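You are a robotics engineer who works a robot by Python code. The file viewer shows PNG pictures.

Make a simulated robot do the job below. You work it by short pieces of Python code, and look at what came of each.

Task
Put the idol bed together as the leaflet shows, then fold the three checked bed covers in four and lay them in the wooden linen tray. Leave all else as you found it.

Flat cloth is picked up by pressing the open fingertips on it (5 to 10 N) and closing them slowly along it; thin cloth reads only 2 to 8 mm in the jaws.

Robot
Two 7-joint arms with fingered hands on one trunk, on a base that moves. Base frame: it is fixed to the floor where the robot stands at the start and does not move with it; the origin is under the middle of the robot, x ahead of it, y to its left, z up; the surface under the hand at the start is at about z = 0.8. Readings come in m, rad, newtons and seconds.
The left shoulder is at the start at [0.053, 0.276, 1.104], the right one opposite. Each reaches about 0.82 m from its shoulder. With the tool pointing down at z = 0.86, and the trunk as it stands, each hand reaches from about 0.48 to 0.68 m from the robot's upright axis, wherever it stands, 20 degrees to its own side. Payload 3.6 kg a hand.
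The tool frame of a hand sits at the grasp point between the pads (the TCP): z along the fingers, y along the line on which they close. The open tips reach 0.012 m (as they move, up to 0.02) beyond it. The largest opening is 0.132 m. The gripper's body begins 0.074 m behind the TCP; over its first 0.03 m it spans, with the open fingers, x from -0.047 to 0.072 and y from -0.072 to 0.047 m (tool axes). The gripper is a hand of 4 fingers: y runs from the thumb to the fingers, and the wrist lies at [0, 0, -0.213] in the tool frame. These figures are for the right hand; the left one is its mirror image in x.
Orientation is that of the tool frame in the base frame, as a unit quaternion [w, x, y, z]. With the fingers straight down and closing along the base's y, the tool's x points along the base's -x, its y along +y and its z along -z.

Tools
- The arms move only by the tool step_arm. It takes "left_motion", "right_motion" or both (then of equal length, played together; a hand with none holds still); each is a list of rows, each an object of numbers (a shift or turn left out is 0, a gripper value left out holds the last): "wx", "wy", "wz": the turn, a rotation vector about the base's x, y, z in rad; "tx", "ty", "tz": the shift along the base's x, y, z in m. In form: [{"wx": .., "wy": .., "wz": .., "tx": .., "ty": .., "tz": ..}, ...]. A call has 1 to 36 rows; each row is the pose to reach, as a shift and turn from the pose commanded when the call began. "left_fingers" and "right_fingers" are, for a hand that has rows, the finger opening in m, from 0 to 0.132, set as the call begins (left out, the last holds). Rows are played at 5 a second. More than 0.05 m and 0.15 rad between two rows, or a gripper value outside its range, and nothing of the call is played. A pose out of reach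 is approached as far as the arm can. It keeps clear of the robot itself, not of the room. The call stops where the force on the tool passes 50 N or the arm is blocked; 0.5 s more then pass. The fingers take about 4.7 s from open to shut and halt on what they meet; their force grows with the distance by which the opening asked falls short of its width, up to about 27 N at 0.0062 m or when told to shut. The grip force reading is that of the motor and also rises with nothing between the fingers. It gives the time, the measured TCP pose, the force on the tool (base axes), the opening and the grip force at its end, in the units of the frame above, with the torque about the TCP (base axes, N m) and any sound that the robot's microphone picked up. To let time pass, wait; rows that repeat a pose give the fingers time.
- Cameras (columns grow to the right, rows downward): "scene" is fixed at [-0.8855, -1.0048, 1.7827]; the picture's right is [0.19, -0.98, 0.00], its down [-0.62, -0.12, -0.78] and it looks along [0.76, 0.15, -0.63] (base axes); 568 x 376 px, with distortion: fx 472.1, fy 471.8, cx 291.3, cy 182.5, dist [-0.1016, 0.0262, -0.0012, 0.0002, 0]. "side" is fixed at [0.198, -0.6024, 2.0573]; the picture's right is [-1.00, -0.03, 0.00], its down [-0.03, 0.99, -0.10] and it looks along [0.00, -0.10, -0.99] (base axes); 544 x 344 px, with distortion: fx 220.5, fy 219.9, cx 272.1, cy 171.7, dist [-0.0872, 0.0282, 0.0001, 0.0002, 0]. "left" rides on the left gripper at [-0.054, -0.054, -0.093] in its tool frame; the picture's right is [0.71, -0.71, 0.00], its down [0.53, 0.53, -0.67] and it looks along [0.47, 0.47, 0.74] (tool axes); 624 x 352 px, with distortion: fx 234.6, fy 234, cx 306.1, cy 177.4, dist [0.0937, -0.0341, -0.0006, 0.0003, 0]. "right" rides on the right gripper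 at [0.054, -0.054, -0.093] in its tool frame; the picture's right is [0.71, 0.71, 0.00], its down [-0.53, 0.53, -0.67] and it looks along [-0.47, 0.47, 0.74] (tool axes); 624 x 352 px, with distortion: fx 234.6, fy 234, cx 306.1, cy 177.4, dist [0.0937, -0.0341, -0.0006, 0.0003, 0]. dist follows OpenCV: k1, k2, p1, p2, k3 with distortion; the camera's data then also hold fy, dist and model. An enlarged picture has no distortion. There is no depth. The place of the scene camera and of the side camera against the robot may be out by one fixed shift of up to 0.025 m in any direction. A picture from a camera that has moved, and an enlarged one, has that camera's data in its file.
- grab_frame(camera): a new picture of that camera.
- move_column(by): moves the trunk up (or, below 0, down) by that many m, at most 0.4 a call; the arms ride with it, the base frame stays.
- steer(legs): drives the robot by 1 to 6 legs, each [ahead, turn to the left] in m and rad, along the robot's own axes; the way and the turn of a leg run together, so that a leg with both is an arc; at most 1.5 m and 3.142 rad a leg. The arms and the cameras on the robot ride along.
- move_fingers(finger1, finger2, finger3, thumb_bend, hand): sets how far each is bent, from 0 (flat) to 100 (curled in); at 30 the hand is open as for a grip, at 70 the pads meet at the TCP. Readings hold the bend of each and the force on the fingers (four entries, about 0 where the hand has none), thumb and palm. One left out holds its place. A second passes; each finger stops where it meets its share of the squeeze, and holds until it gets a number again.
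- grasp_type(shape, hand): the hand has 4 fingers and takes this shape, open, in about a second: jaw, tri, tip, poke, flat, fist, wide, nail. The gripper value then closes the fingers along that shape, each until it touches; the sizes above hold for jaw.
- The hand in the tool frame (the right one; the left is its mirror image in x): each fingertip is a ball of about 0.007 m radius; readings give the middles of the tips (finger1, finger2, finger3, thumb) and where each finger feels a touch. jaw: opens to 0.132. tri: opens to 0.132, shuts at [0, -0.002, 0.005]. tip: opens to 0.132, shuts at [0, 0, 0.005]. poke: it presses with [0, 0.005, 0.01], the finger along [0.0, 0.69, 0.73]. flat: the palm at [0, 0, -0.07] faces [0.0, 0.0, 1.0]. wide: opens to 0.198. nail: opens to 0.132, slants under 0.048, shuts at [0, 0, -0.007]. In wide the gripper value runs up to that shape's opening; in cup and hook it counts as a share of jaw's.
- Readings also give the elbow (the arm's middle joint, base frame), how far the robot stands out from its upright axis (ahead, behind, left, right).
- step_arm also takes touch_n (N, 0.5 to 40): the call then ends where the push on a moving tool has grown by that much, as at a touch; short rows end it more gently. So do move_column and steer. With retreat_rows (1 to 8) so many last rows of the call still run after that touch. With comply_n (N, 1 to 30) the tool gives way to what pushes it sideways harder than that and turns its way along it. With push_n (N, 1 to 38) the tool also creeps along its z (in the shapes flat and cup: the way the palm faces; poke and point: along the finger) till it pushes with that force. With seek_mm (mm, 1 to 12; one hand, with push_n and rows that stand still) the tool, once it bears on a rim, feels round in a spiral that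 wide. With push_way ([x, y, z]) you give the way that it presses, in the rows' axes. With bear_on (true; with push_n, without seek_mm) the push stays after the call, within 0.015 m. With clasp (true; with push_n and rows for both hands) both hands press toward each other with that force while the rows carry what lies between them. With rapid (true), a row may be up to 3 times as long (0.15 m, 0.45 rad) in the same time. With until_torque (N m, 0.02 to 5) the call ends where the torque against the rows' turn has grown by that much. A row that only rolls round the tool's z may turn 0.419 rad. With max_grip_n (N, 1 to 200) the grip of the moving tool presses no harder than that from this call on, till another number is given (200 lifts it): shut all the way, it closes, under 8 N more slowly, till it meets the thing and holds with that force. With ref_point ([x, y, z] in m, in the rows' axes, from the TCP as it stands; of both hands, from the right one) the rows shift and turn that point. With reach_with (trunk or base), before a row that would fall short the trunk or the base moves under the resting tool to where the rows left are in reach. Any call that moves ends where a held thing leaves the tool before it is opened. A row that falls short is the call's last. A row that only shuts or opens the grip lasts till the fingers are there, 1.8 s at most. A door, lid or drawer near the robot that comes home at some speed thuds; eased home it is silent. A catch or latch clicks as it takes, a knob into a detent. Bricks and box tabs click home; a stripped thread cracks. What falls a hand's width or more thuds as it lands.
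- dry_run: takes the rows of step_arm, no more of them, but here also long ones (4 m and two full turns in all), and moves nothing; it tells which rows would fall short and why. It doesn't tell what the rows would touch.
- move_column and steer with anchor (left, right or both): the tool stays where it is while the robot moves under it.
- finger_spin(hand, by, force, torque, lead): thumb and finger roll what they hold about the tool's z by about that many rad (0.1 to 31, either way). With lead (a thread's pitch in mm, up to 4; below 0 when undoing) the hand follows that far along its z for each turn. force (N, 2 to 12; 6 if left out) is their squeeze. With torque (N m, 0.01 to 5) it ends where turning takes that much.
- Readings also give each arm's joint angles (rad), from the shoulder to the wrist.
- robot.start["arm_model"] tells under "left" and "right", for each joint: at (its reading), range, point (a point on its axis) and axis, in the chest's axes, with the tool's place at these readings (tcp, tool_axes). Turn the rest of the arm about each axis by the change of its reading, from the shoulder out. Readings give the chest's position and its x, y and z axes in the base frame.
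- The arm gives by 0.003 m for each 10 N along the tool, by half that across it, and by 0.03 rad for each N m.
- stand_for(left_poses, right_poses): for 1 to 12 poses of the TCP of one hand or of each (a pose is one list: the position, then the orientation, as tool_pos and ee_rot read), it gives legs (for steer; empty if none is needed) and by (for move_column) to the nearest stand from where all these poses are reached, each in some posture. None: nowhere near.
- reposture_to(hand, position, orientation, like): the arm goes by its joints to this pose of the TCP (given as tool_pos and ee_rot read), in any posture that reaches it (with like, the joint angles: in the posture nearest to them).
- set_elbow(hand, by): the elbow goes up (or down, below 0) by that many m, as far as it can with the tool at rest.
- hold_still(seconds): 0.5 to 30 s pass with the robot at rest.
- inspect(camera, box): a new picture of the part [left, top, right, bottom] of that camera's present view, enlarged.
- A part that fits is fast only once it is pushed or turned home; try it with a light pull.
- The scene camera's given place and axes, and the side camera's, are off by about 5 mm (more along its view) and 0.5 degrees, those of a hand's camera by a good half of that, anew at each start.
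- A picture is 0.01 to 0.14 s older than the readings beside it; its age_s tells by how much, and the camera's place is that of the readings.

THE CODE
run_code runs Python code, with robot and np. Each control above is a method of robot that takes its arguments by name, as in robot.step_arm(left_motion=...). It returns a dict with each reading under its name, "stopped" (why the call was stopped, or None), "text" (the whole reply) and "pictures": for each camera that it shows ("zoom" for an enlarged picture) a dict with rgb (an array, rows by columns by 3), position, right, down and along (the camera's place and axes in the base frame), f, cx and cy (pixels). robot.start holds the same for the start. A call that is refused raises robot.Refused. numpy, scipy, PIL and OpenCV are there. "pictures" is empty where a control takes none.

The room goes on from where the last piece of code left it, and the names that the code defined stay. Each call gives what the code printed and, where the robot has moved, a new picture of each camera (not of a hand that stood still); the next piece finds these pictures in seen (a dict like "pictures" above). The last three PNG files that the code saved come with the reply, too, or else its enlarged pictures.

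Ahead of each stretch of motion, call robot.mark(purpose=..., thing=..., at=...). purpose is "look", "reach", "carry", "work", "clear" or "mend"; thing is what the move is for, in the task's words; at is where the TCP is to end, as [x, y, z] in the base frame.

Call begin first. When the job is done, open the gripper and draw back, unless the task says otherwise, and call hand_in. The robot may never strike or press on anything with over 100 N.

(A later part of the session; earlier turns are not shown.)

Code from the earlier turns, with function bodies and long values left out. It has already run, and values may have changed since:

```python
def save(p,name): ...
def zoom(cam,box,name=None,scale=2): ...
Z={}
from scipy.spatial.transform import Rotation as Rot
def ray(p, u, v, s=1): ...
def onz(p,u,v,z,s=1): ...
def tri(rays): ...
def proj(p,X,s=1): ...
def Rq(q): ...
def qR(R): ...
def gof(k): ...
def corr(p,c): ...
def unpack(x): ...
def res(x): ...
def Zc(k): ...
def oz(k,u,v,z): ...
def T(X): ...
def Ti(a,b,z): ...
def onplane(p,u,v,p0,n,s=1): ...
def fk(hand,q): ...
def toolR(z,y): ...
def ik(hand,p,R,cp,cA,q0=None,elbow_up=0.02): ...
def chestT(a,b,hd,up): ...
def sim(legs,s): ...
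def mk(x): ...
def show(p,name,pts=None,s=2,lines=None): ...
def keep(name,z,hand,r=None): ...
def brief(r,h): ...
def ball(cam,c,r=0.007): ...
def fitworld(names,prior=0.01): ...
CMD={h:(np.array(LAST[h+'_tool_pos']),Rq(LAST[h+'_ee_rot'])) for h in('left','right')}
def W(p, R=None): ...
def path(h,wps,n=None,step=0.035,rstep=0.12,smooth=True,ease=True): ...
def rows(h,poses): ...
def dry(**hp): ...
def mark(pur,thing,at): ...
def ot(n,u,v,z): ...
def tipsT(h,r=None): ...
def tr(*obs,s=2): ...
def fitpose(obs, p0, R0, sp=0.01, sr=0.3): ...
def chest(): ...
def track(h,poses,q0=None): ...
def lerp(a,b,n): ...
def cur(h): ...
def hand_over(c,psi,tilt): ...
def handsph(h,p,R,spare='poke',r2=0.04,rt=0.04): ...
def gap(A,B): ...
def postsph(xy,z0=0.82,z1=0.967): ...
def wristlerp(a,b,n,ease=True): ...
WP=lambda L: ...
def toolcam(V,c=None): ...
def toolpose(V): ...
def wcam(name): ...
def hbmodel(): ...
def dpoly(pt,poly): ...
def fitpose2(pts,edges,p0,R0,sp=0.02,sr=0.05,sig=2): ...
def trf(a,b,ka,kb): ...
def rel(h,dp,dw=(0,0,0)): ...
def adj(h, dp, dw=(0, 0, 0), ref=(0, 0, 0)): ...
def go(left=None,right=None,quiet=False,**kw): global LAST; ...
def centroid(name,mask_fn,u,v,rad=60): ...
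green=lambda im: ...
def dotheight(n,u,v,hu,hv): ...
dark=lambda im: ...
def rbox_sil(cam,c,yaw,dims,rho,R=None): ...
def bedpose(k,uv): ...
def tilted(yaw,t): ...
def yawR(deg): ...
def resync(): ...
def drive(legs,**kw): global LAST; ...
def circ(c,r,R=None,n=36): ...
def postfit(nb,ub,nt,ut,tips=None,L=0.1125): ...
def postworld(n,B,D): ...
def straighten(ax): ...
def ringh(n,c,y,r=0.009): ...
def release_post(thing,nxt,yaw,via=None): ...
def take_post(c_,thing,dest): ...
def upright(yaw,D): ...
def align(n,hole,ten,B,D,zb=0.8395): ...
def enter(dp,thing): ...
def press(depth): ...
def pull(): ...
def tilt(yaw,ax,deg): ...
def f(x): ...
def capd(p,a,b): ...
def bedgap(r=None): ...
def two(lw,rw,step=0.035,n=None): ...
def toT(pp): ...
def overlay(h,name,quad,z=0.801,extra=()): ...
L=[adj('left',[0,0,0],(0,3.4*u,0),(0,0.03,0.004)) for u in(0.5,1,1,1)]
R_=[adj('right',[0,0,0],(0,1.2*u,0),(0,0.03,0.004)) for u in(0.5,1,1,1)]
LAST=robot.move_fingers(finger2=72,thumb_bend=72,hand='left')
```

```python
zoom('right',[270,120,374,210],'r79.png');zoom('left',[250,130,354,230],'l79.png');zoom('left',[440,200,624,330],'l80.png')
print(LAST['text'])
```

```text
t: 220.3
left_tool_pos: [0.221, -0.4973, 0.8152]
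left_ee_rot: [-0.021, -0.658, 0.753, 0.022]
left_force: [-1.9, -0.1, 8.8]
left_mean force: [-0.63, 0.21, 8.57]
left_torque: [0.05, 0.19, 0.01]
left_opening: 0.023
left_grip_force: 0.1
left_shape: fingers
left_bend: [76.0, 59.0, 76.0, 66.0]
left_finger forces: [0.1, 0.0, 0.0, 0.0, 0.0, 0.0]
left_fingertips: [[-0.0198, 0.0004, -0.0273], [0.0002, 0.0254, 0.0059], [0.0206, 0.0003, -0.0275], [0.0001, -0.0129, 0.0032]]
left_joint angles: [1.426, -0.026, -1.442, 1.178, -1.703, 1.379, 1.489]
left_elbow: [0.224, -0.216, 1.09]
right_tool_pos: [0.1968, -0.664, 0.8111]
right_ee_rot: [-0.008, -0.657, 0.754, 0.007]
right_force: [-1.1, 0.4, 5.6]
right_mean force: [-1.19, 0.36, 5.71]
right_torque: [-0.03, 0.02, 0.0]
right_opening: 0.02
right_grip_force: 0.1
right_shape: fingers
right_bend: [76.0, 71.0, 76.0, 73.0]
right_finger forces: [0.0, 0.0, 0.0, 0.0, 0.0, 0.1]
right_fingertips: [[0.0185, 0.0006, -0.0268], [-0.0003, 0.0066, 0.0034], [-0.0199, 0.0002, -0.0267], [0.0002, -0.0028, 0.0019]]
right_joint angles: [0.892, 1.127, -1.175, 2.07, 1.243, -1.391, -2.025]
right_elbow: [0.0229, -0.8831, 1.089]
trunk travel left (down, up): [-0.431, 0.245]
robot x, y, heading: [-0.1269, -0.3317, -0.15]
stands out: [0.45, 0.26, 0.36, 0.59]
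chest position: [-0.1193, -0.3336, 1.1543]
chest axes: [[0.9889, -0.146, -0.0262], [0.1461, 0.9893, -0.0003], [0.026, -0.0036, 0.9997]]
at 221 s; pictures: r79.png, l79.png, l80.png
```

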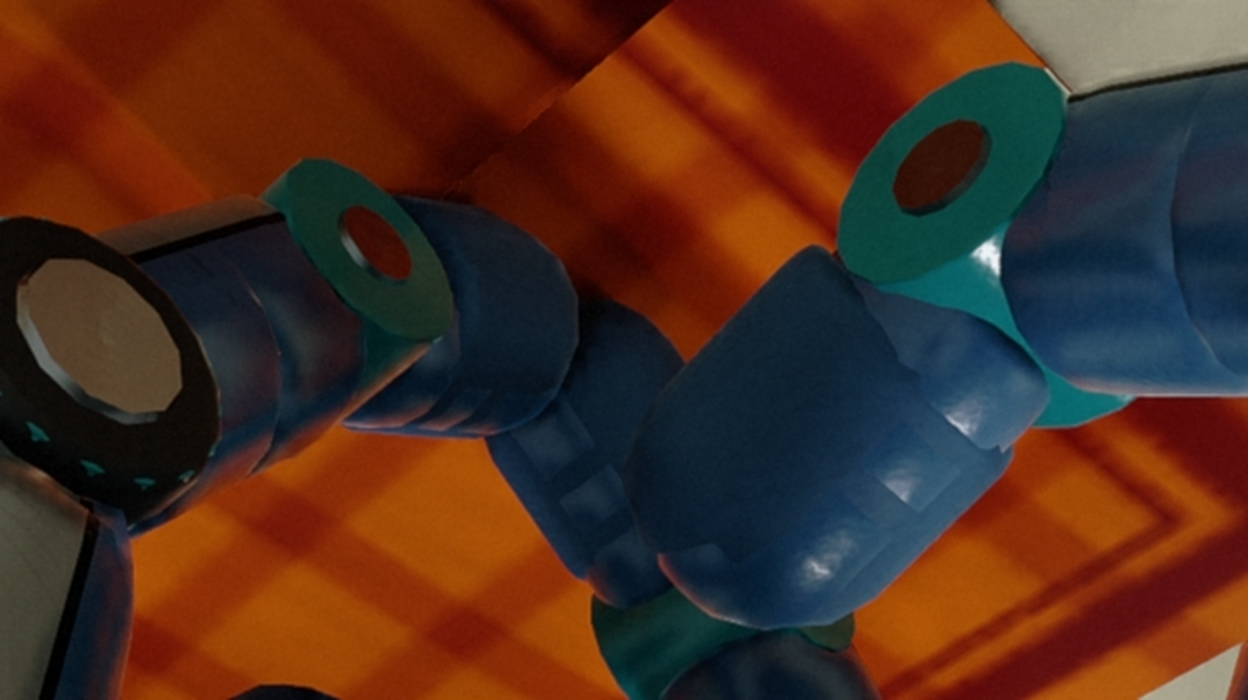

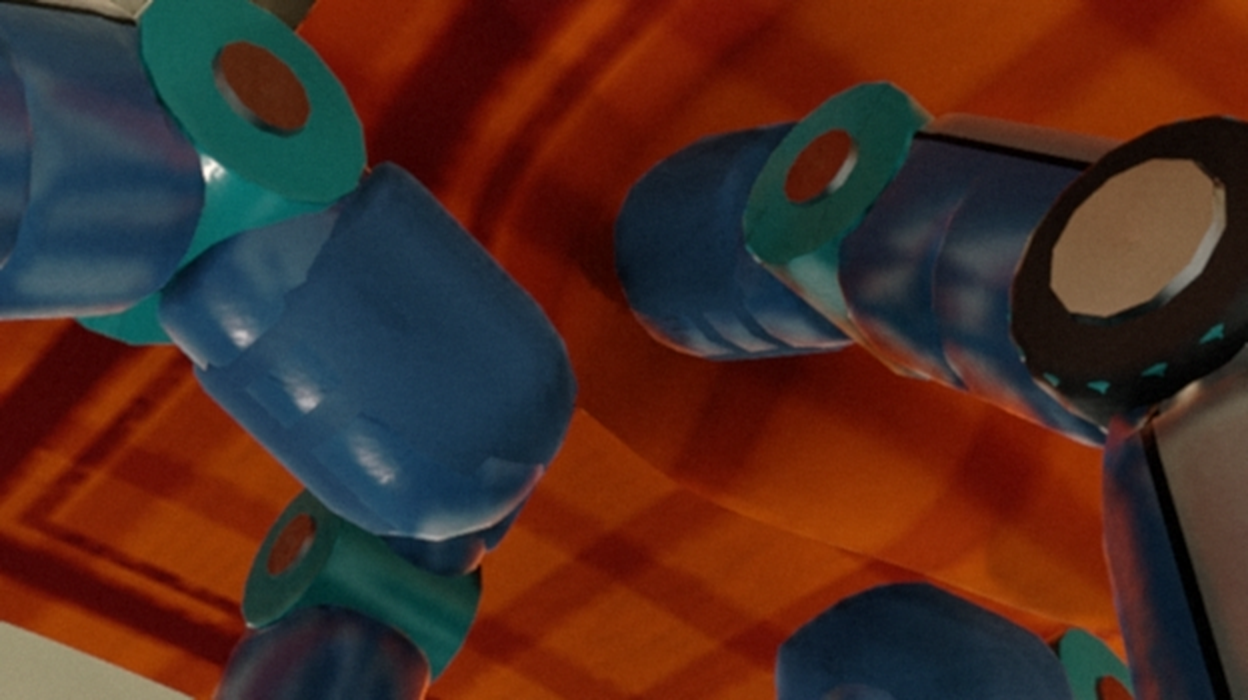

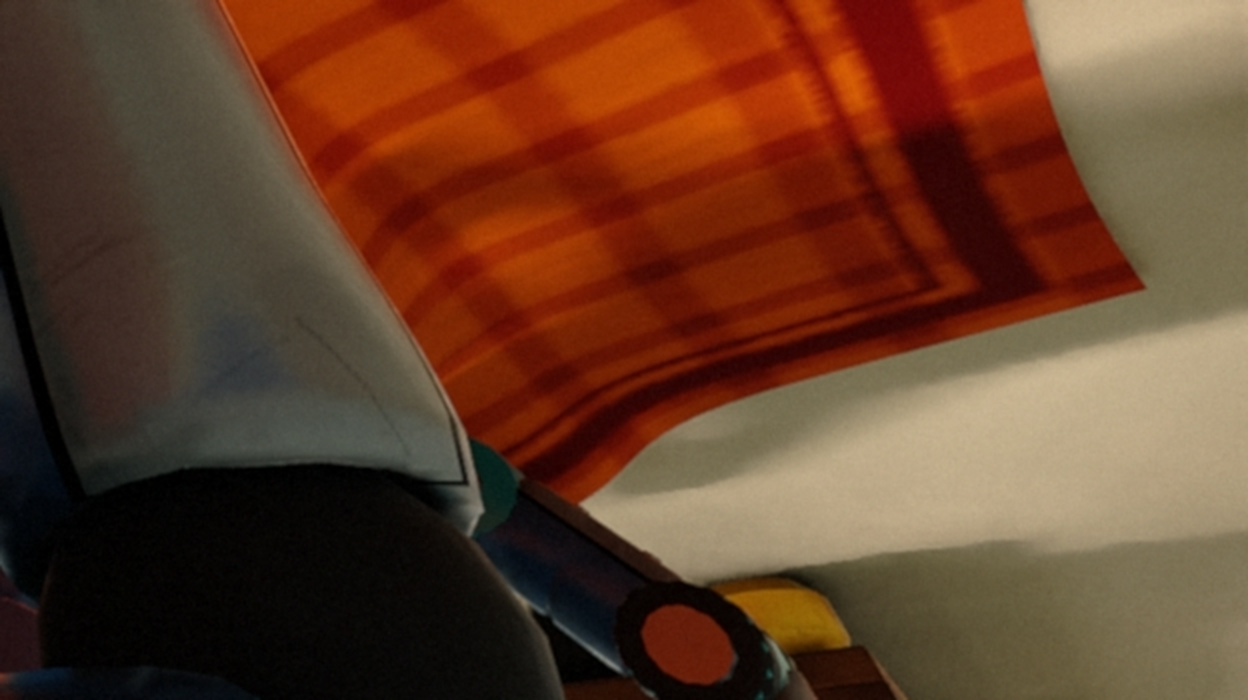

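```python
mark('mend','orange checked bed cover: pinch again',CMD['right'][0])
resync()
LAST=robot.move_fingers(finger2=55,thumb_bend=55,hand='right');brief(LAST,'right');brief(LAST,'left')
keep('l81',zoom('left',[156,40,476,220],'l81.png'),'left');keep('r81',zoom('right',[146,40,466,220],'r81.png'),'right')
```

```text
t 222.2 stopped None right T [ 0.127  -0.5067  0.8105] F [-0.1, 0.9, 4.6] Tq [-0.04, 0.02, 0.03] open 0.0259 grip 0.0 fingers bend [76.0, 60.0, 76.0, 57.0] ff [0.0, 0.1, 0.0, 0.0, 0.1, 0.1] 
 tips [[0.0185, 0.0006, -0.0268], [0.0001, 0.0252, 0.0033], [-0.0199, 0.0002, -0.0267], [0.0008, -0.0232, 0.0002]] 
 q [0.89, 1.126, -1.175, 2.07, 1.241, -1.389, -2.025] elbow [-0.0152 -0.7478  1.089 ]
t 222.2 stopped None left T [ 0.1273 -0.3383  0.8145] F [-1.5, -0.7, 7.4] Tq [0.07, 0.06, 0.0] open 0.0169 grip 0.1 fingers bend [76.0, 66.0, 76.0, 72.0] ff [0.0, 0.0, 0.1, 0.0, 0.1, 0.1] 
 tips [[-0.0198, 0.0004, -0.0273], [0.0, 0.0137, 0.0038], [0.0206, 0.0003, -0.0275], [0.0, 0.0006, -0.0005]] 
 q [1.424, -0.026, -1.443, 1.178, -1.705, 1.377, 1.489] elbow [ 0.0913 -0.0593  1.09  ]
at 223 s; pictures: scene, right, side, l81.png, r81.png
```

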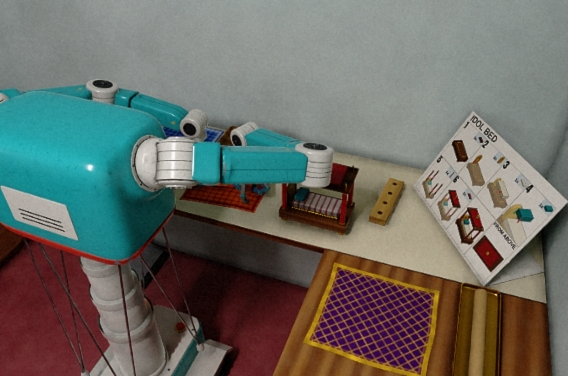

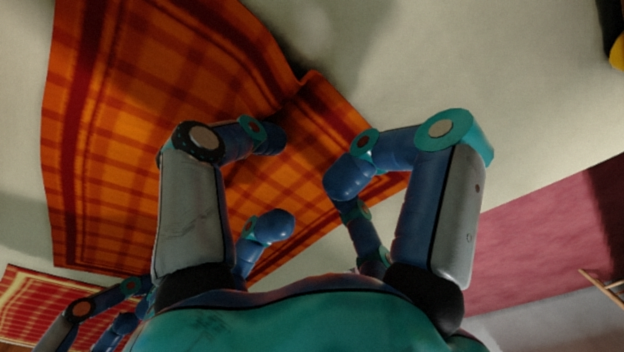

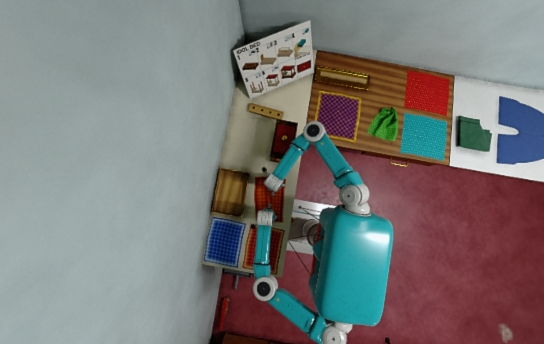

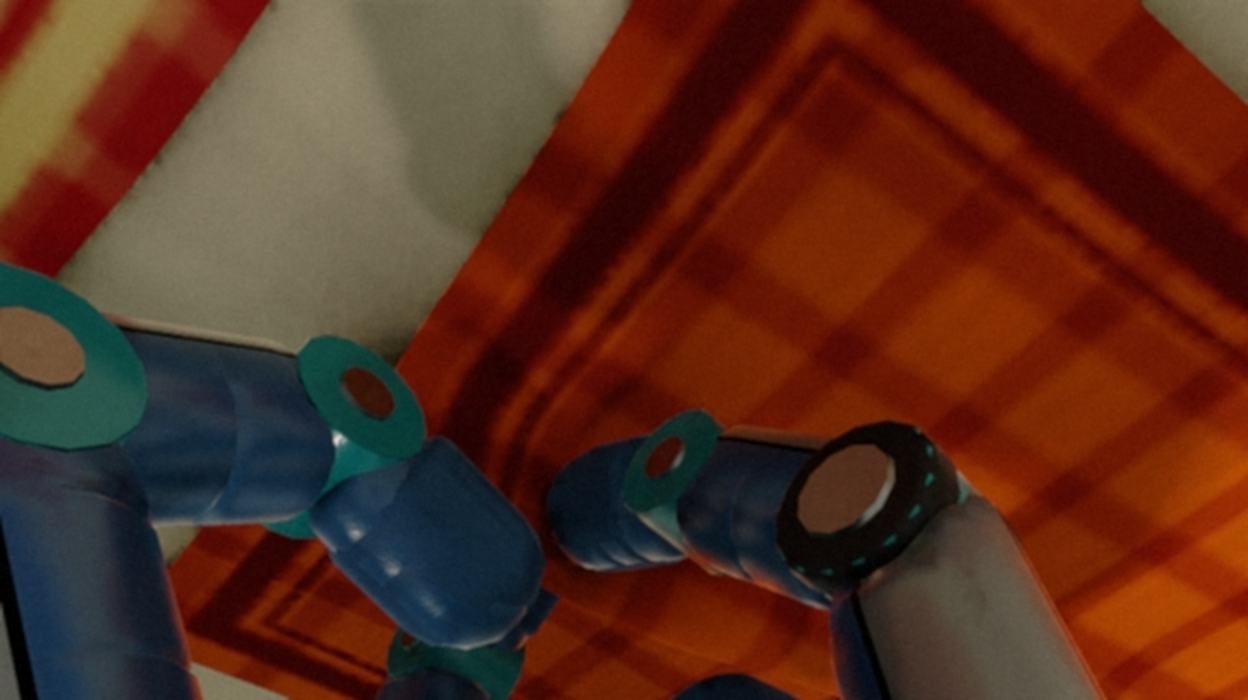

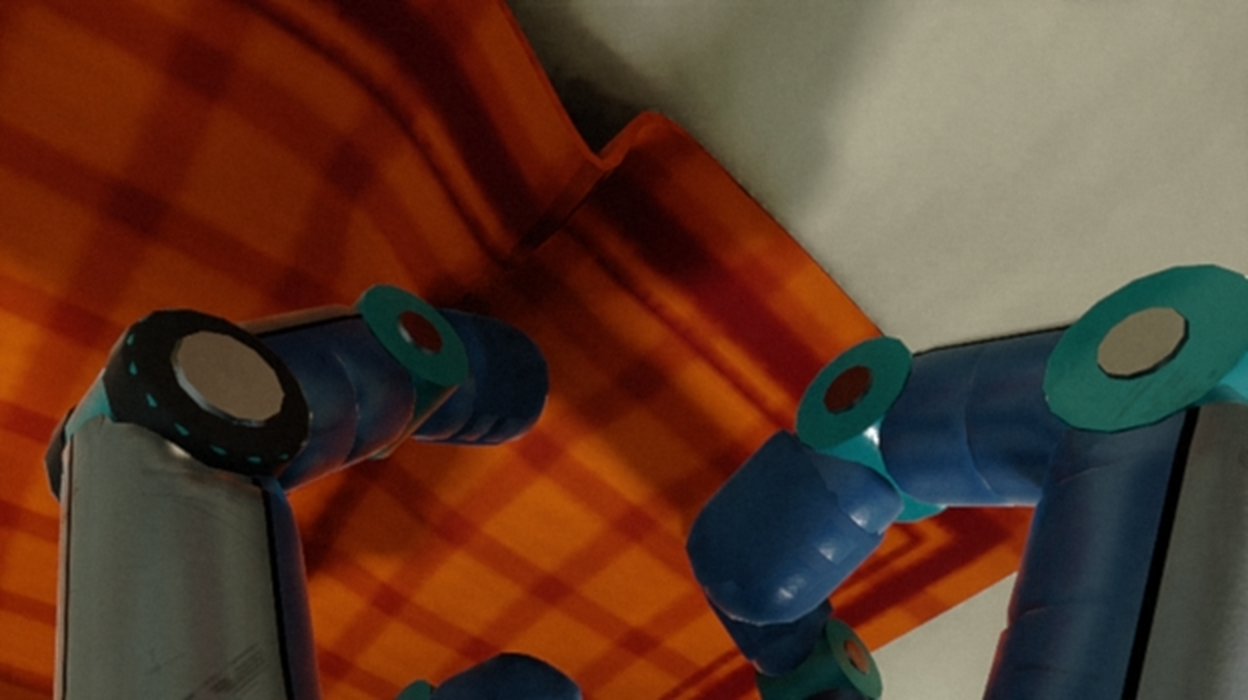

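```python
zoom('scene',[165,165,285,232],'s82.png');Z['t82']=zoom('side',[240,165,305,230],'t82.png');zoom('left',[150,0,624,330],'l82.png');
```

```text
at 223 s; pictures: s82.png, t82.png, l82.png
```

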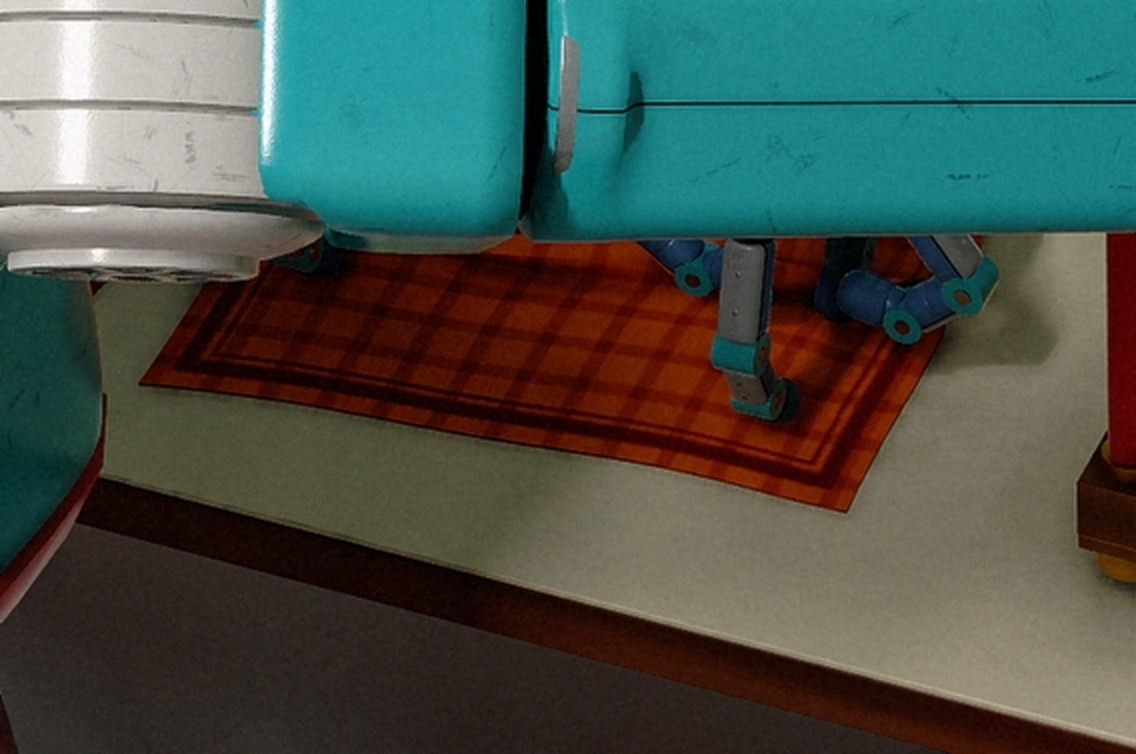

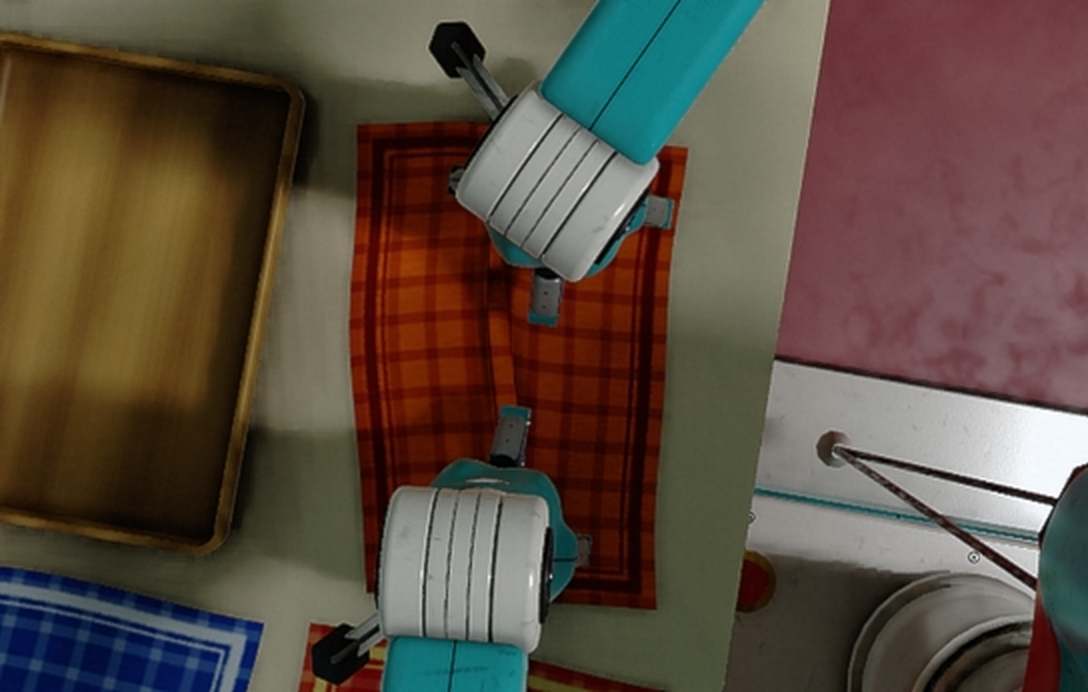

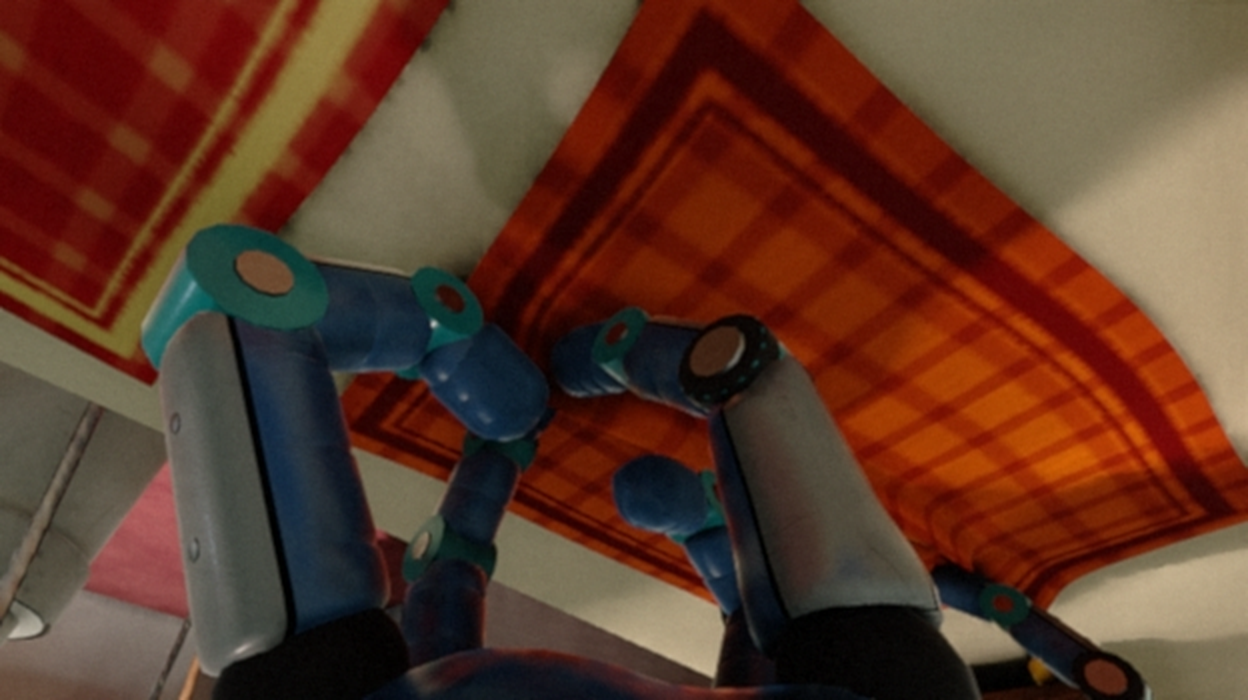

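```python
zoom('left',[255,140,359,230],'l83.png');zoom('right',[90,240,210,320],'r83.png');zoom('scene',[185,175,225,205],'s83.png')
print(robot.grab_frame(camera='left')['text'])
```

```text
taken
at 223 s; pictures: l83.png, r83.png, s83.png
```

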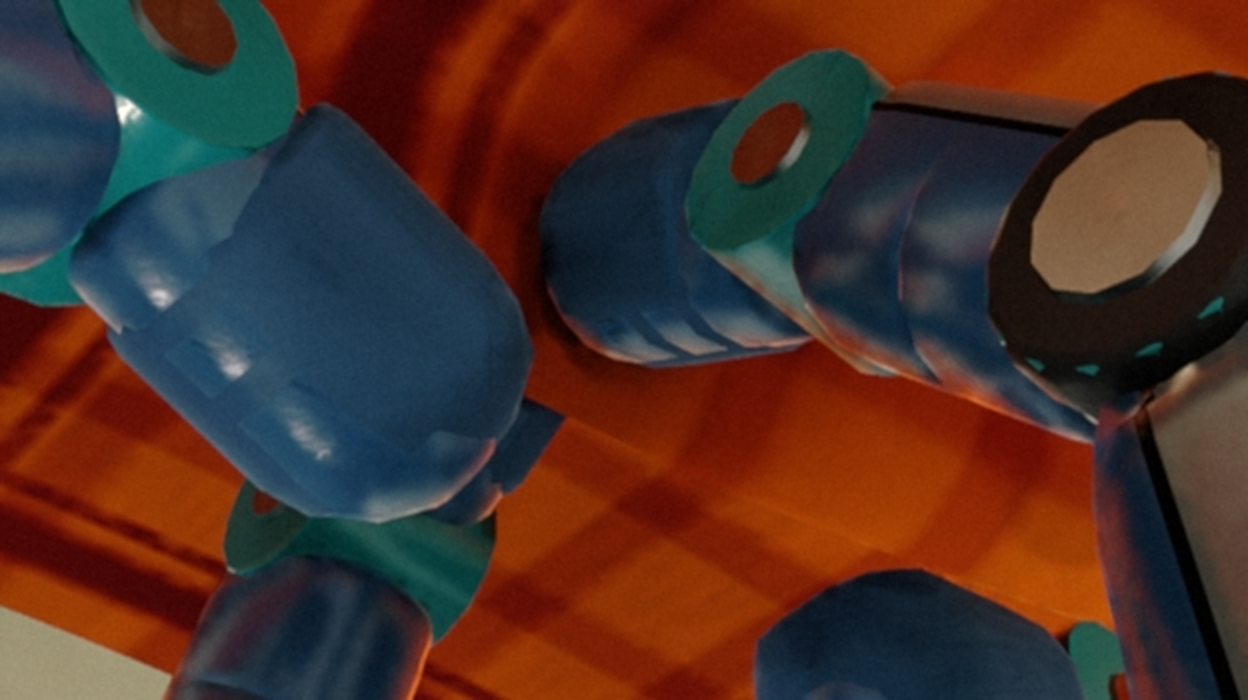

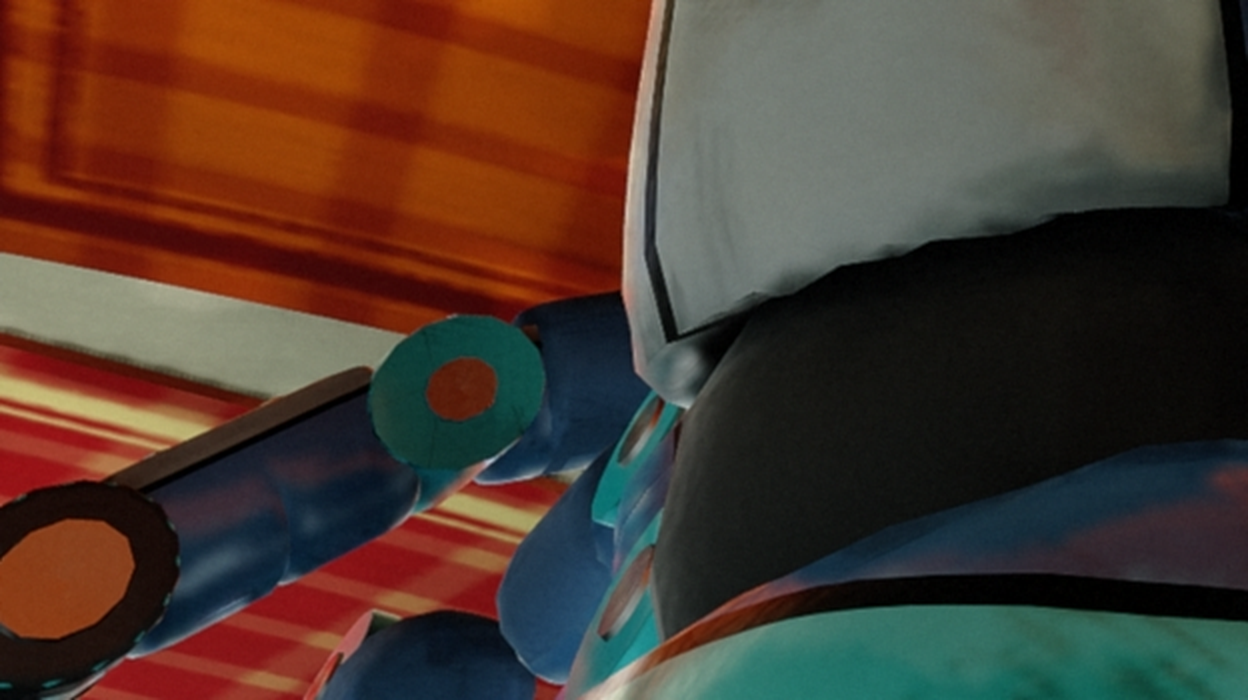

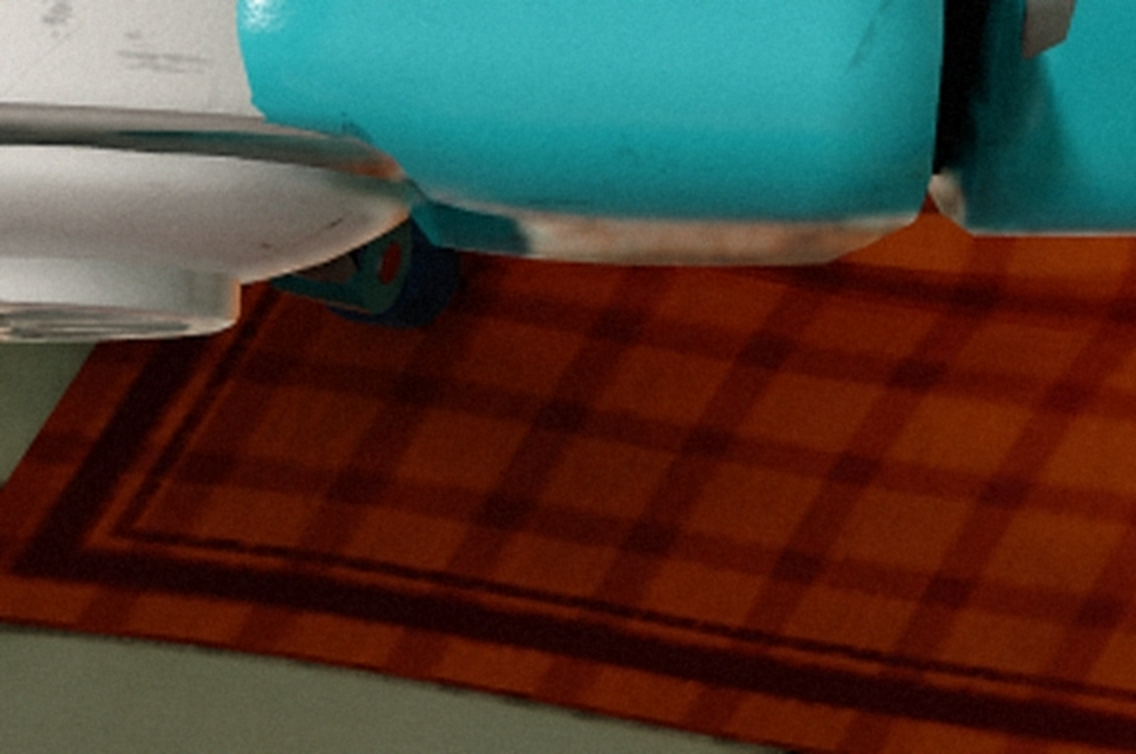

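```python
LAST=robot.move_fingers(finger2=76,thumb_bend=76,hand='left');brief(LAST,'left');brief(LAST,'right')
def tl(deg,yaw=180): return Rot.from_rotvec(np.radians(deg)*np.array([-np.sin(np.radians(yaw+180)),np.cos(np.radians(yaw+180)),0]))*yawR(yaw)
r=go(right=path('right',[W([0.129,-0.507,0.832],tl(2)),W([0.144,-0.507,0.832],tl(2.8)),W([0.1445,-0.507,0.816])],n=6))
keep('r84',zoom('right',[146,20,466,200],'r84.png'),'right');zoom('left',[255,140,359,230],'l84.png');print(tipsT('right'))
```

```text
t 223.4 stopped None left T [ 0.1275 -0.3384  0.8147] F [-1.0, -0.9, 7.2] Tq [0.05, 0.07, 0.01] open 0.0169 grip 0.0 fingers bend [76.0, 66.0, 76.0, 74.0] ff [0.1, 0.1, 0.1, 0.1, 0.0, 0.0] 
 tips [[-0.0198, 0.0004, -0.0273], [0.0, 0.0137, 0.0038], [0.0206, 0.0003, -0.0275], [0.0002, 0.0019, -0.0013]] 
 q [1.424, -0.026, -1.442, 1.176, -1.705, 1.379, 1.489] elbow [ 0.0913 -0.0593  1.09  ]
t 223.4 stopped None right T [ 0.1269 -0.5065  0.8105] F [-0.4, 1.3, 4.4] Tq [-0.05, 0.0, 0.06] open 0.0266 grip 0.0 fingers bend [76.0, 59.0, 76.0, 57.0] ff [0.0, 0.1, 0.0, 0.0, 0.0, 0.1] 
 tips [[0.0185, 0.0006, -0.0268], [-0.0003, 0.0257, 0.0035], [-0.0199, 0.0002, -0.0267], [0.001, -0.0243, 0.0007]] 
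 q [0.892, 1.126, -1.175, 2.07, 1.241, -1.389, -2.026] elbow [-0.0152 -0.7478  1.089 ]
t 224.9 stopped stopped in row 4 (right hand): the held thing left the tool; the commanded pose is now the measured one right T [ 0.1366 -0.507   0.8297] F [-0.1, 0.3, -0.2] Tq [-0.06, -0.03, 0.0] open 0.0299 grip 0.0 fingers bend [76.0, 55.0, 76.0, 56.0] ff [0.0, 0.0, 0.0, 0.0, 0.0, 0.1] 
 tips [[0.0185, 0.0006, -0.0268], [0.0003, 0.0311, 0.0043], [-0.0199, 0.0002, -0.0267], [-0.0004, -0.0279, 0.0033]] 
 q [0.932, 1.131, -1.15, 2.047, 1.314, -1.429, -2.046] elbow [-0.0092 -0.746   1.0981]
 err [-0.0079 -0.      0.0137] 0.0081
['stopped in row 4 (right hand): the held thing left the tool; the commanded pose is now the measured one']
[[ 0.137  -0.5255  0.8565]
 [ 0.1053 -0.5072  0.8267]
 [ 0.1376 -0.4871  0.8564]
 [ 0.1643 -0.5068  0.8252]]
at 225 s; pictures: scene, right, side, r84.png, l84.png
```

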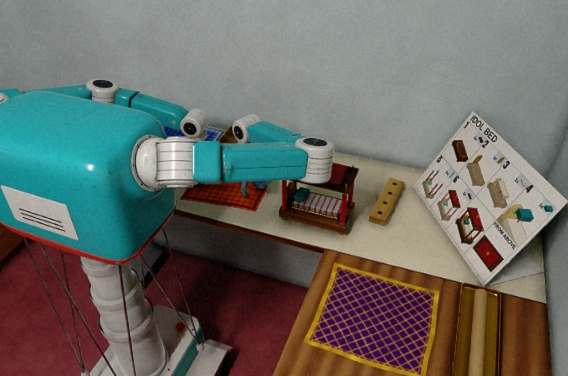

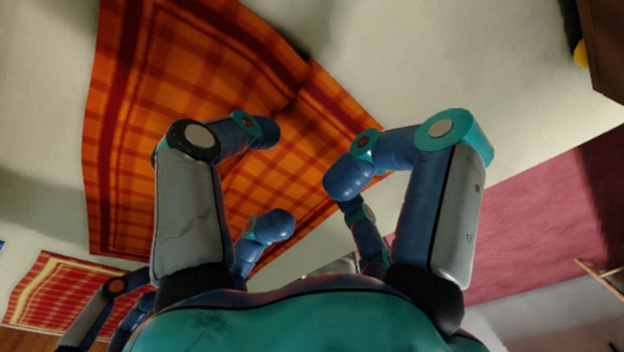

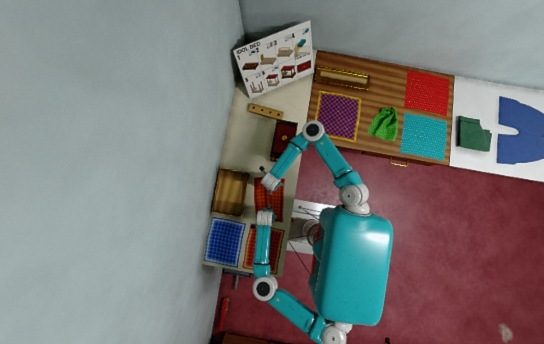

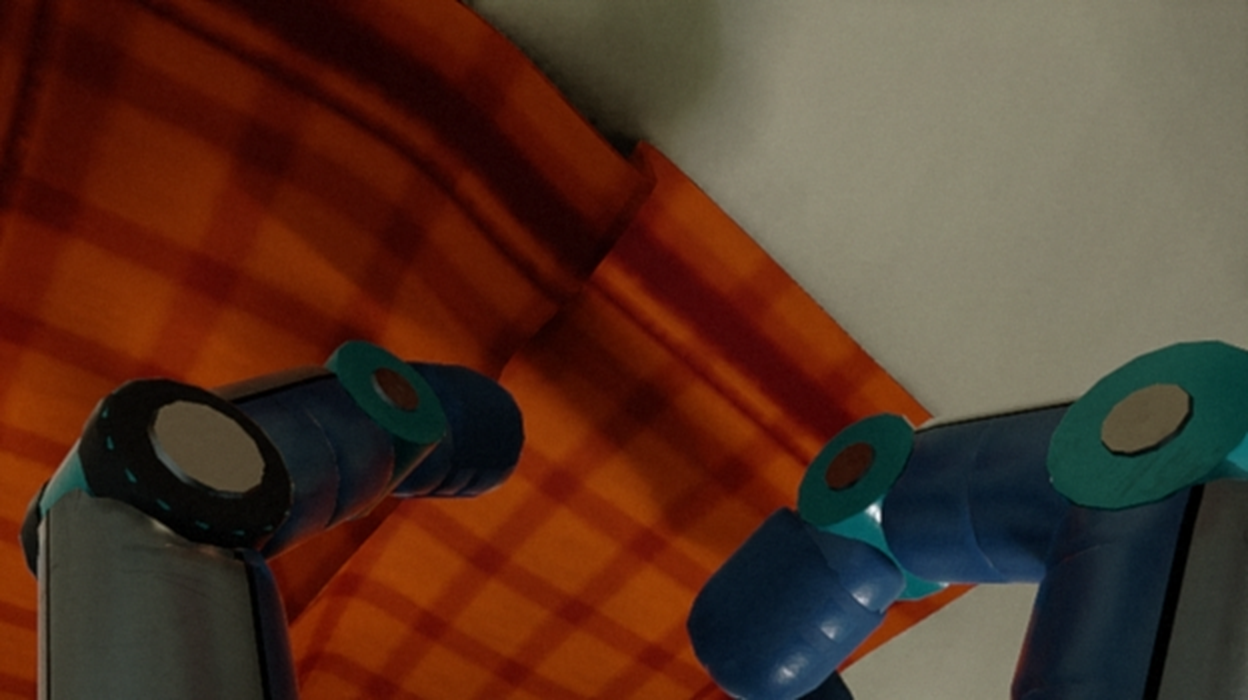

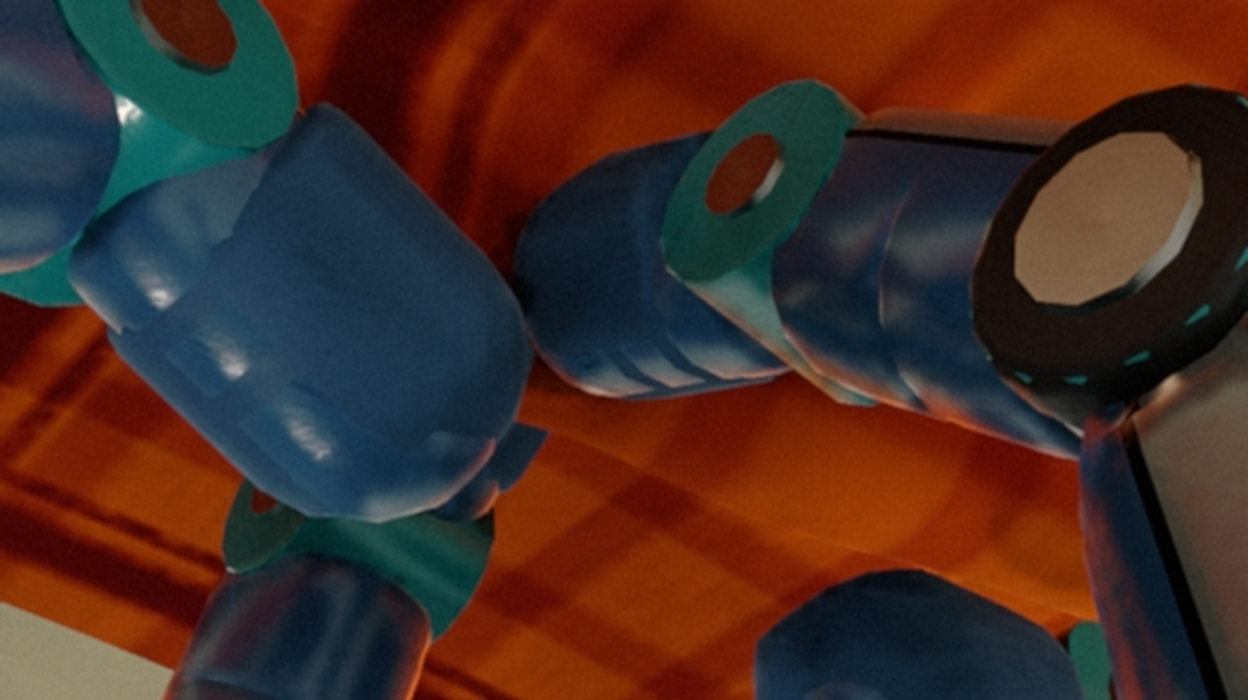

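```python
keep('r85',zoom('right',[0,0,624,352],'r85.png'),'right')
for z in(0.812,0.818,0.824): print('crest',ot('r84',652,185,z),ot('r84',510,362,z),ot('r84',330,585,z))
print('foot near',ot('r84',640,140,0.801),'far',ot('r84',462,0,0.801))
Z['t85']=zoom('side',[240,165,305,230],'t85.png');Z['s85']=zoom('scene',[165,165,285,232],'s85.png')
```

```text
crest [ 0.166  -0.5412  0.812 ] [ 0.1635 -0.5131  0.812 ] [ 0.1591 -0.4641  0.812 ]
crest [ 0.1677 -0.5425  0.818 ] [ 0.1653 -0.5159  0.818 ] [ 0.1612 -0.4696  0.818 ]
crest [ 0.1695 -0.5437  0.824 ] [ 0.1672 -0.5187  0.824 ] [ 0.1633 -0.4751  0.824 ]
foot near [ 0.1676 -0.5415  0.801 ] far [ 0.1918 -0.5381  0.801 ]
at 225 s; pictures: r85.png, t85.png, s85.png
```

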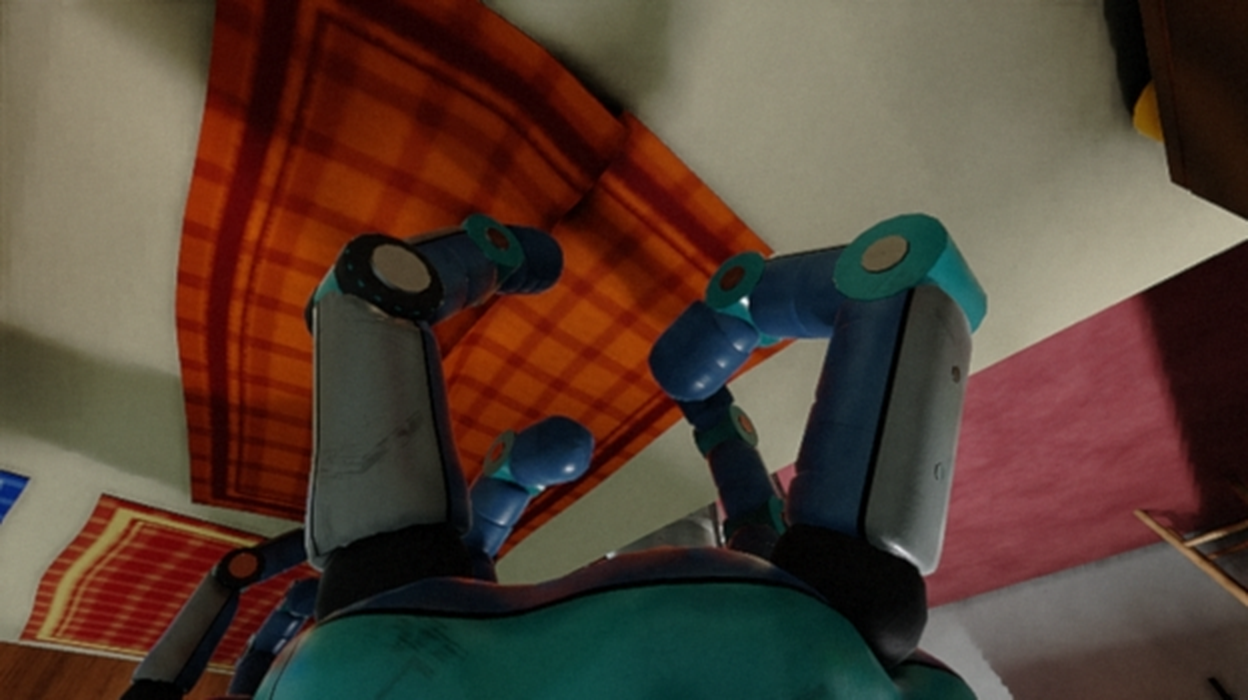

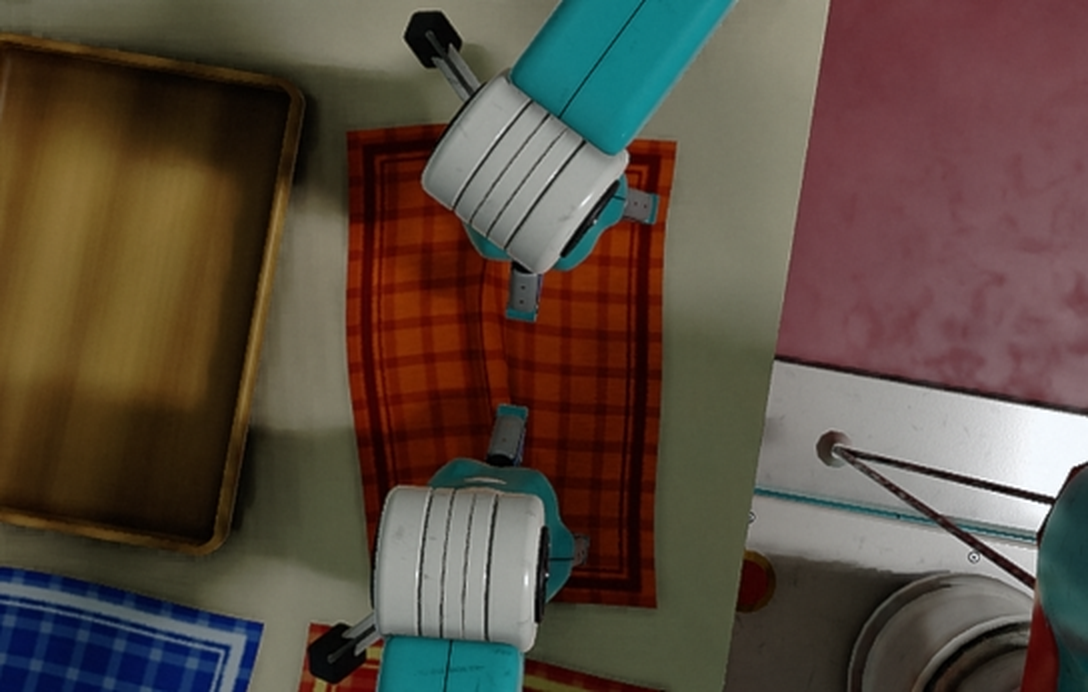

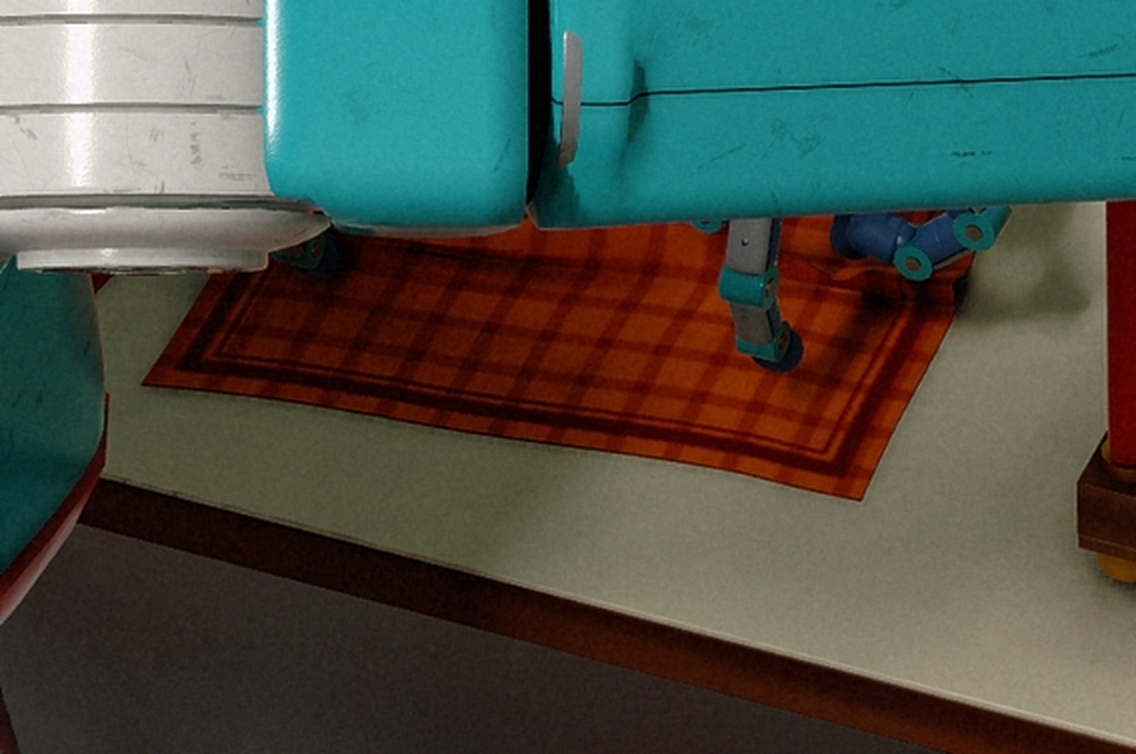

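```python
r=go(right=path('right',[W([0.143,-0.507,0.837],tl(2.8)),W([0.152,-0.507,0.832]),W([0.1515,-0.507,0.8145])],n=6),quiet=True);print(r['stopped'])
r=go(right=[CMD['right']]*5,push_n=9);print(tipsT('right'))
keep('r86',zoom('right',[146,20,466,200],'r86.png'),'right');Z['t86']=zoom('side',[240,165,305,230],'t86.png')
```

```text
None
t 227.6 stopped None right T [ 0.1526 -0.5069  0.811 ] F [0.4, 0.2, 7.7] Tq [-0.06, 0.02, 0.01] open 0.029 grip 0.0 fingers bend [76.0, 55.0, 76.0, 56.0] ff [0.0, 0.1, 0.0, 0.0, 0.0, 0.0] 
 tips [[0.0185, 0.0006, -0.0268], [0.0003, 0.0311, 0.0043], [-0.0199, 0.0002, -0.0267], [0.0003, -0.0265, 0.0023]] 
 q [0.923, 1.084, -1.166, 1.958, 1.288, -1.403, -2.091] elbow [-0.0033 -0.7381  1.0869]
 err [ 0.0011  0.0001 -0.0035] 0.0117
[[ 0.1529 -0.5254  0.8378]
 [ 0.1213 -0.507   0.8079]
 [ 0.1535 -0.487   0.8377]
 [ 0.179  -0.5073  0.8077]]
at 228 s; pictures: scene, right, side, r86.png, t86.png
```

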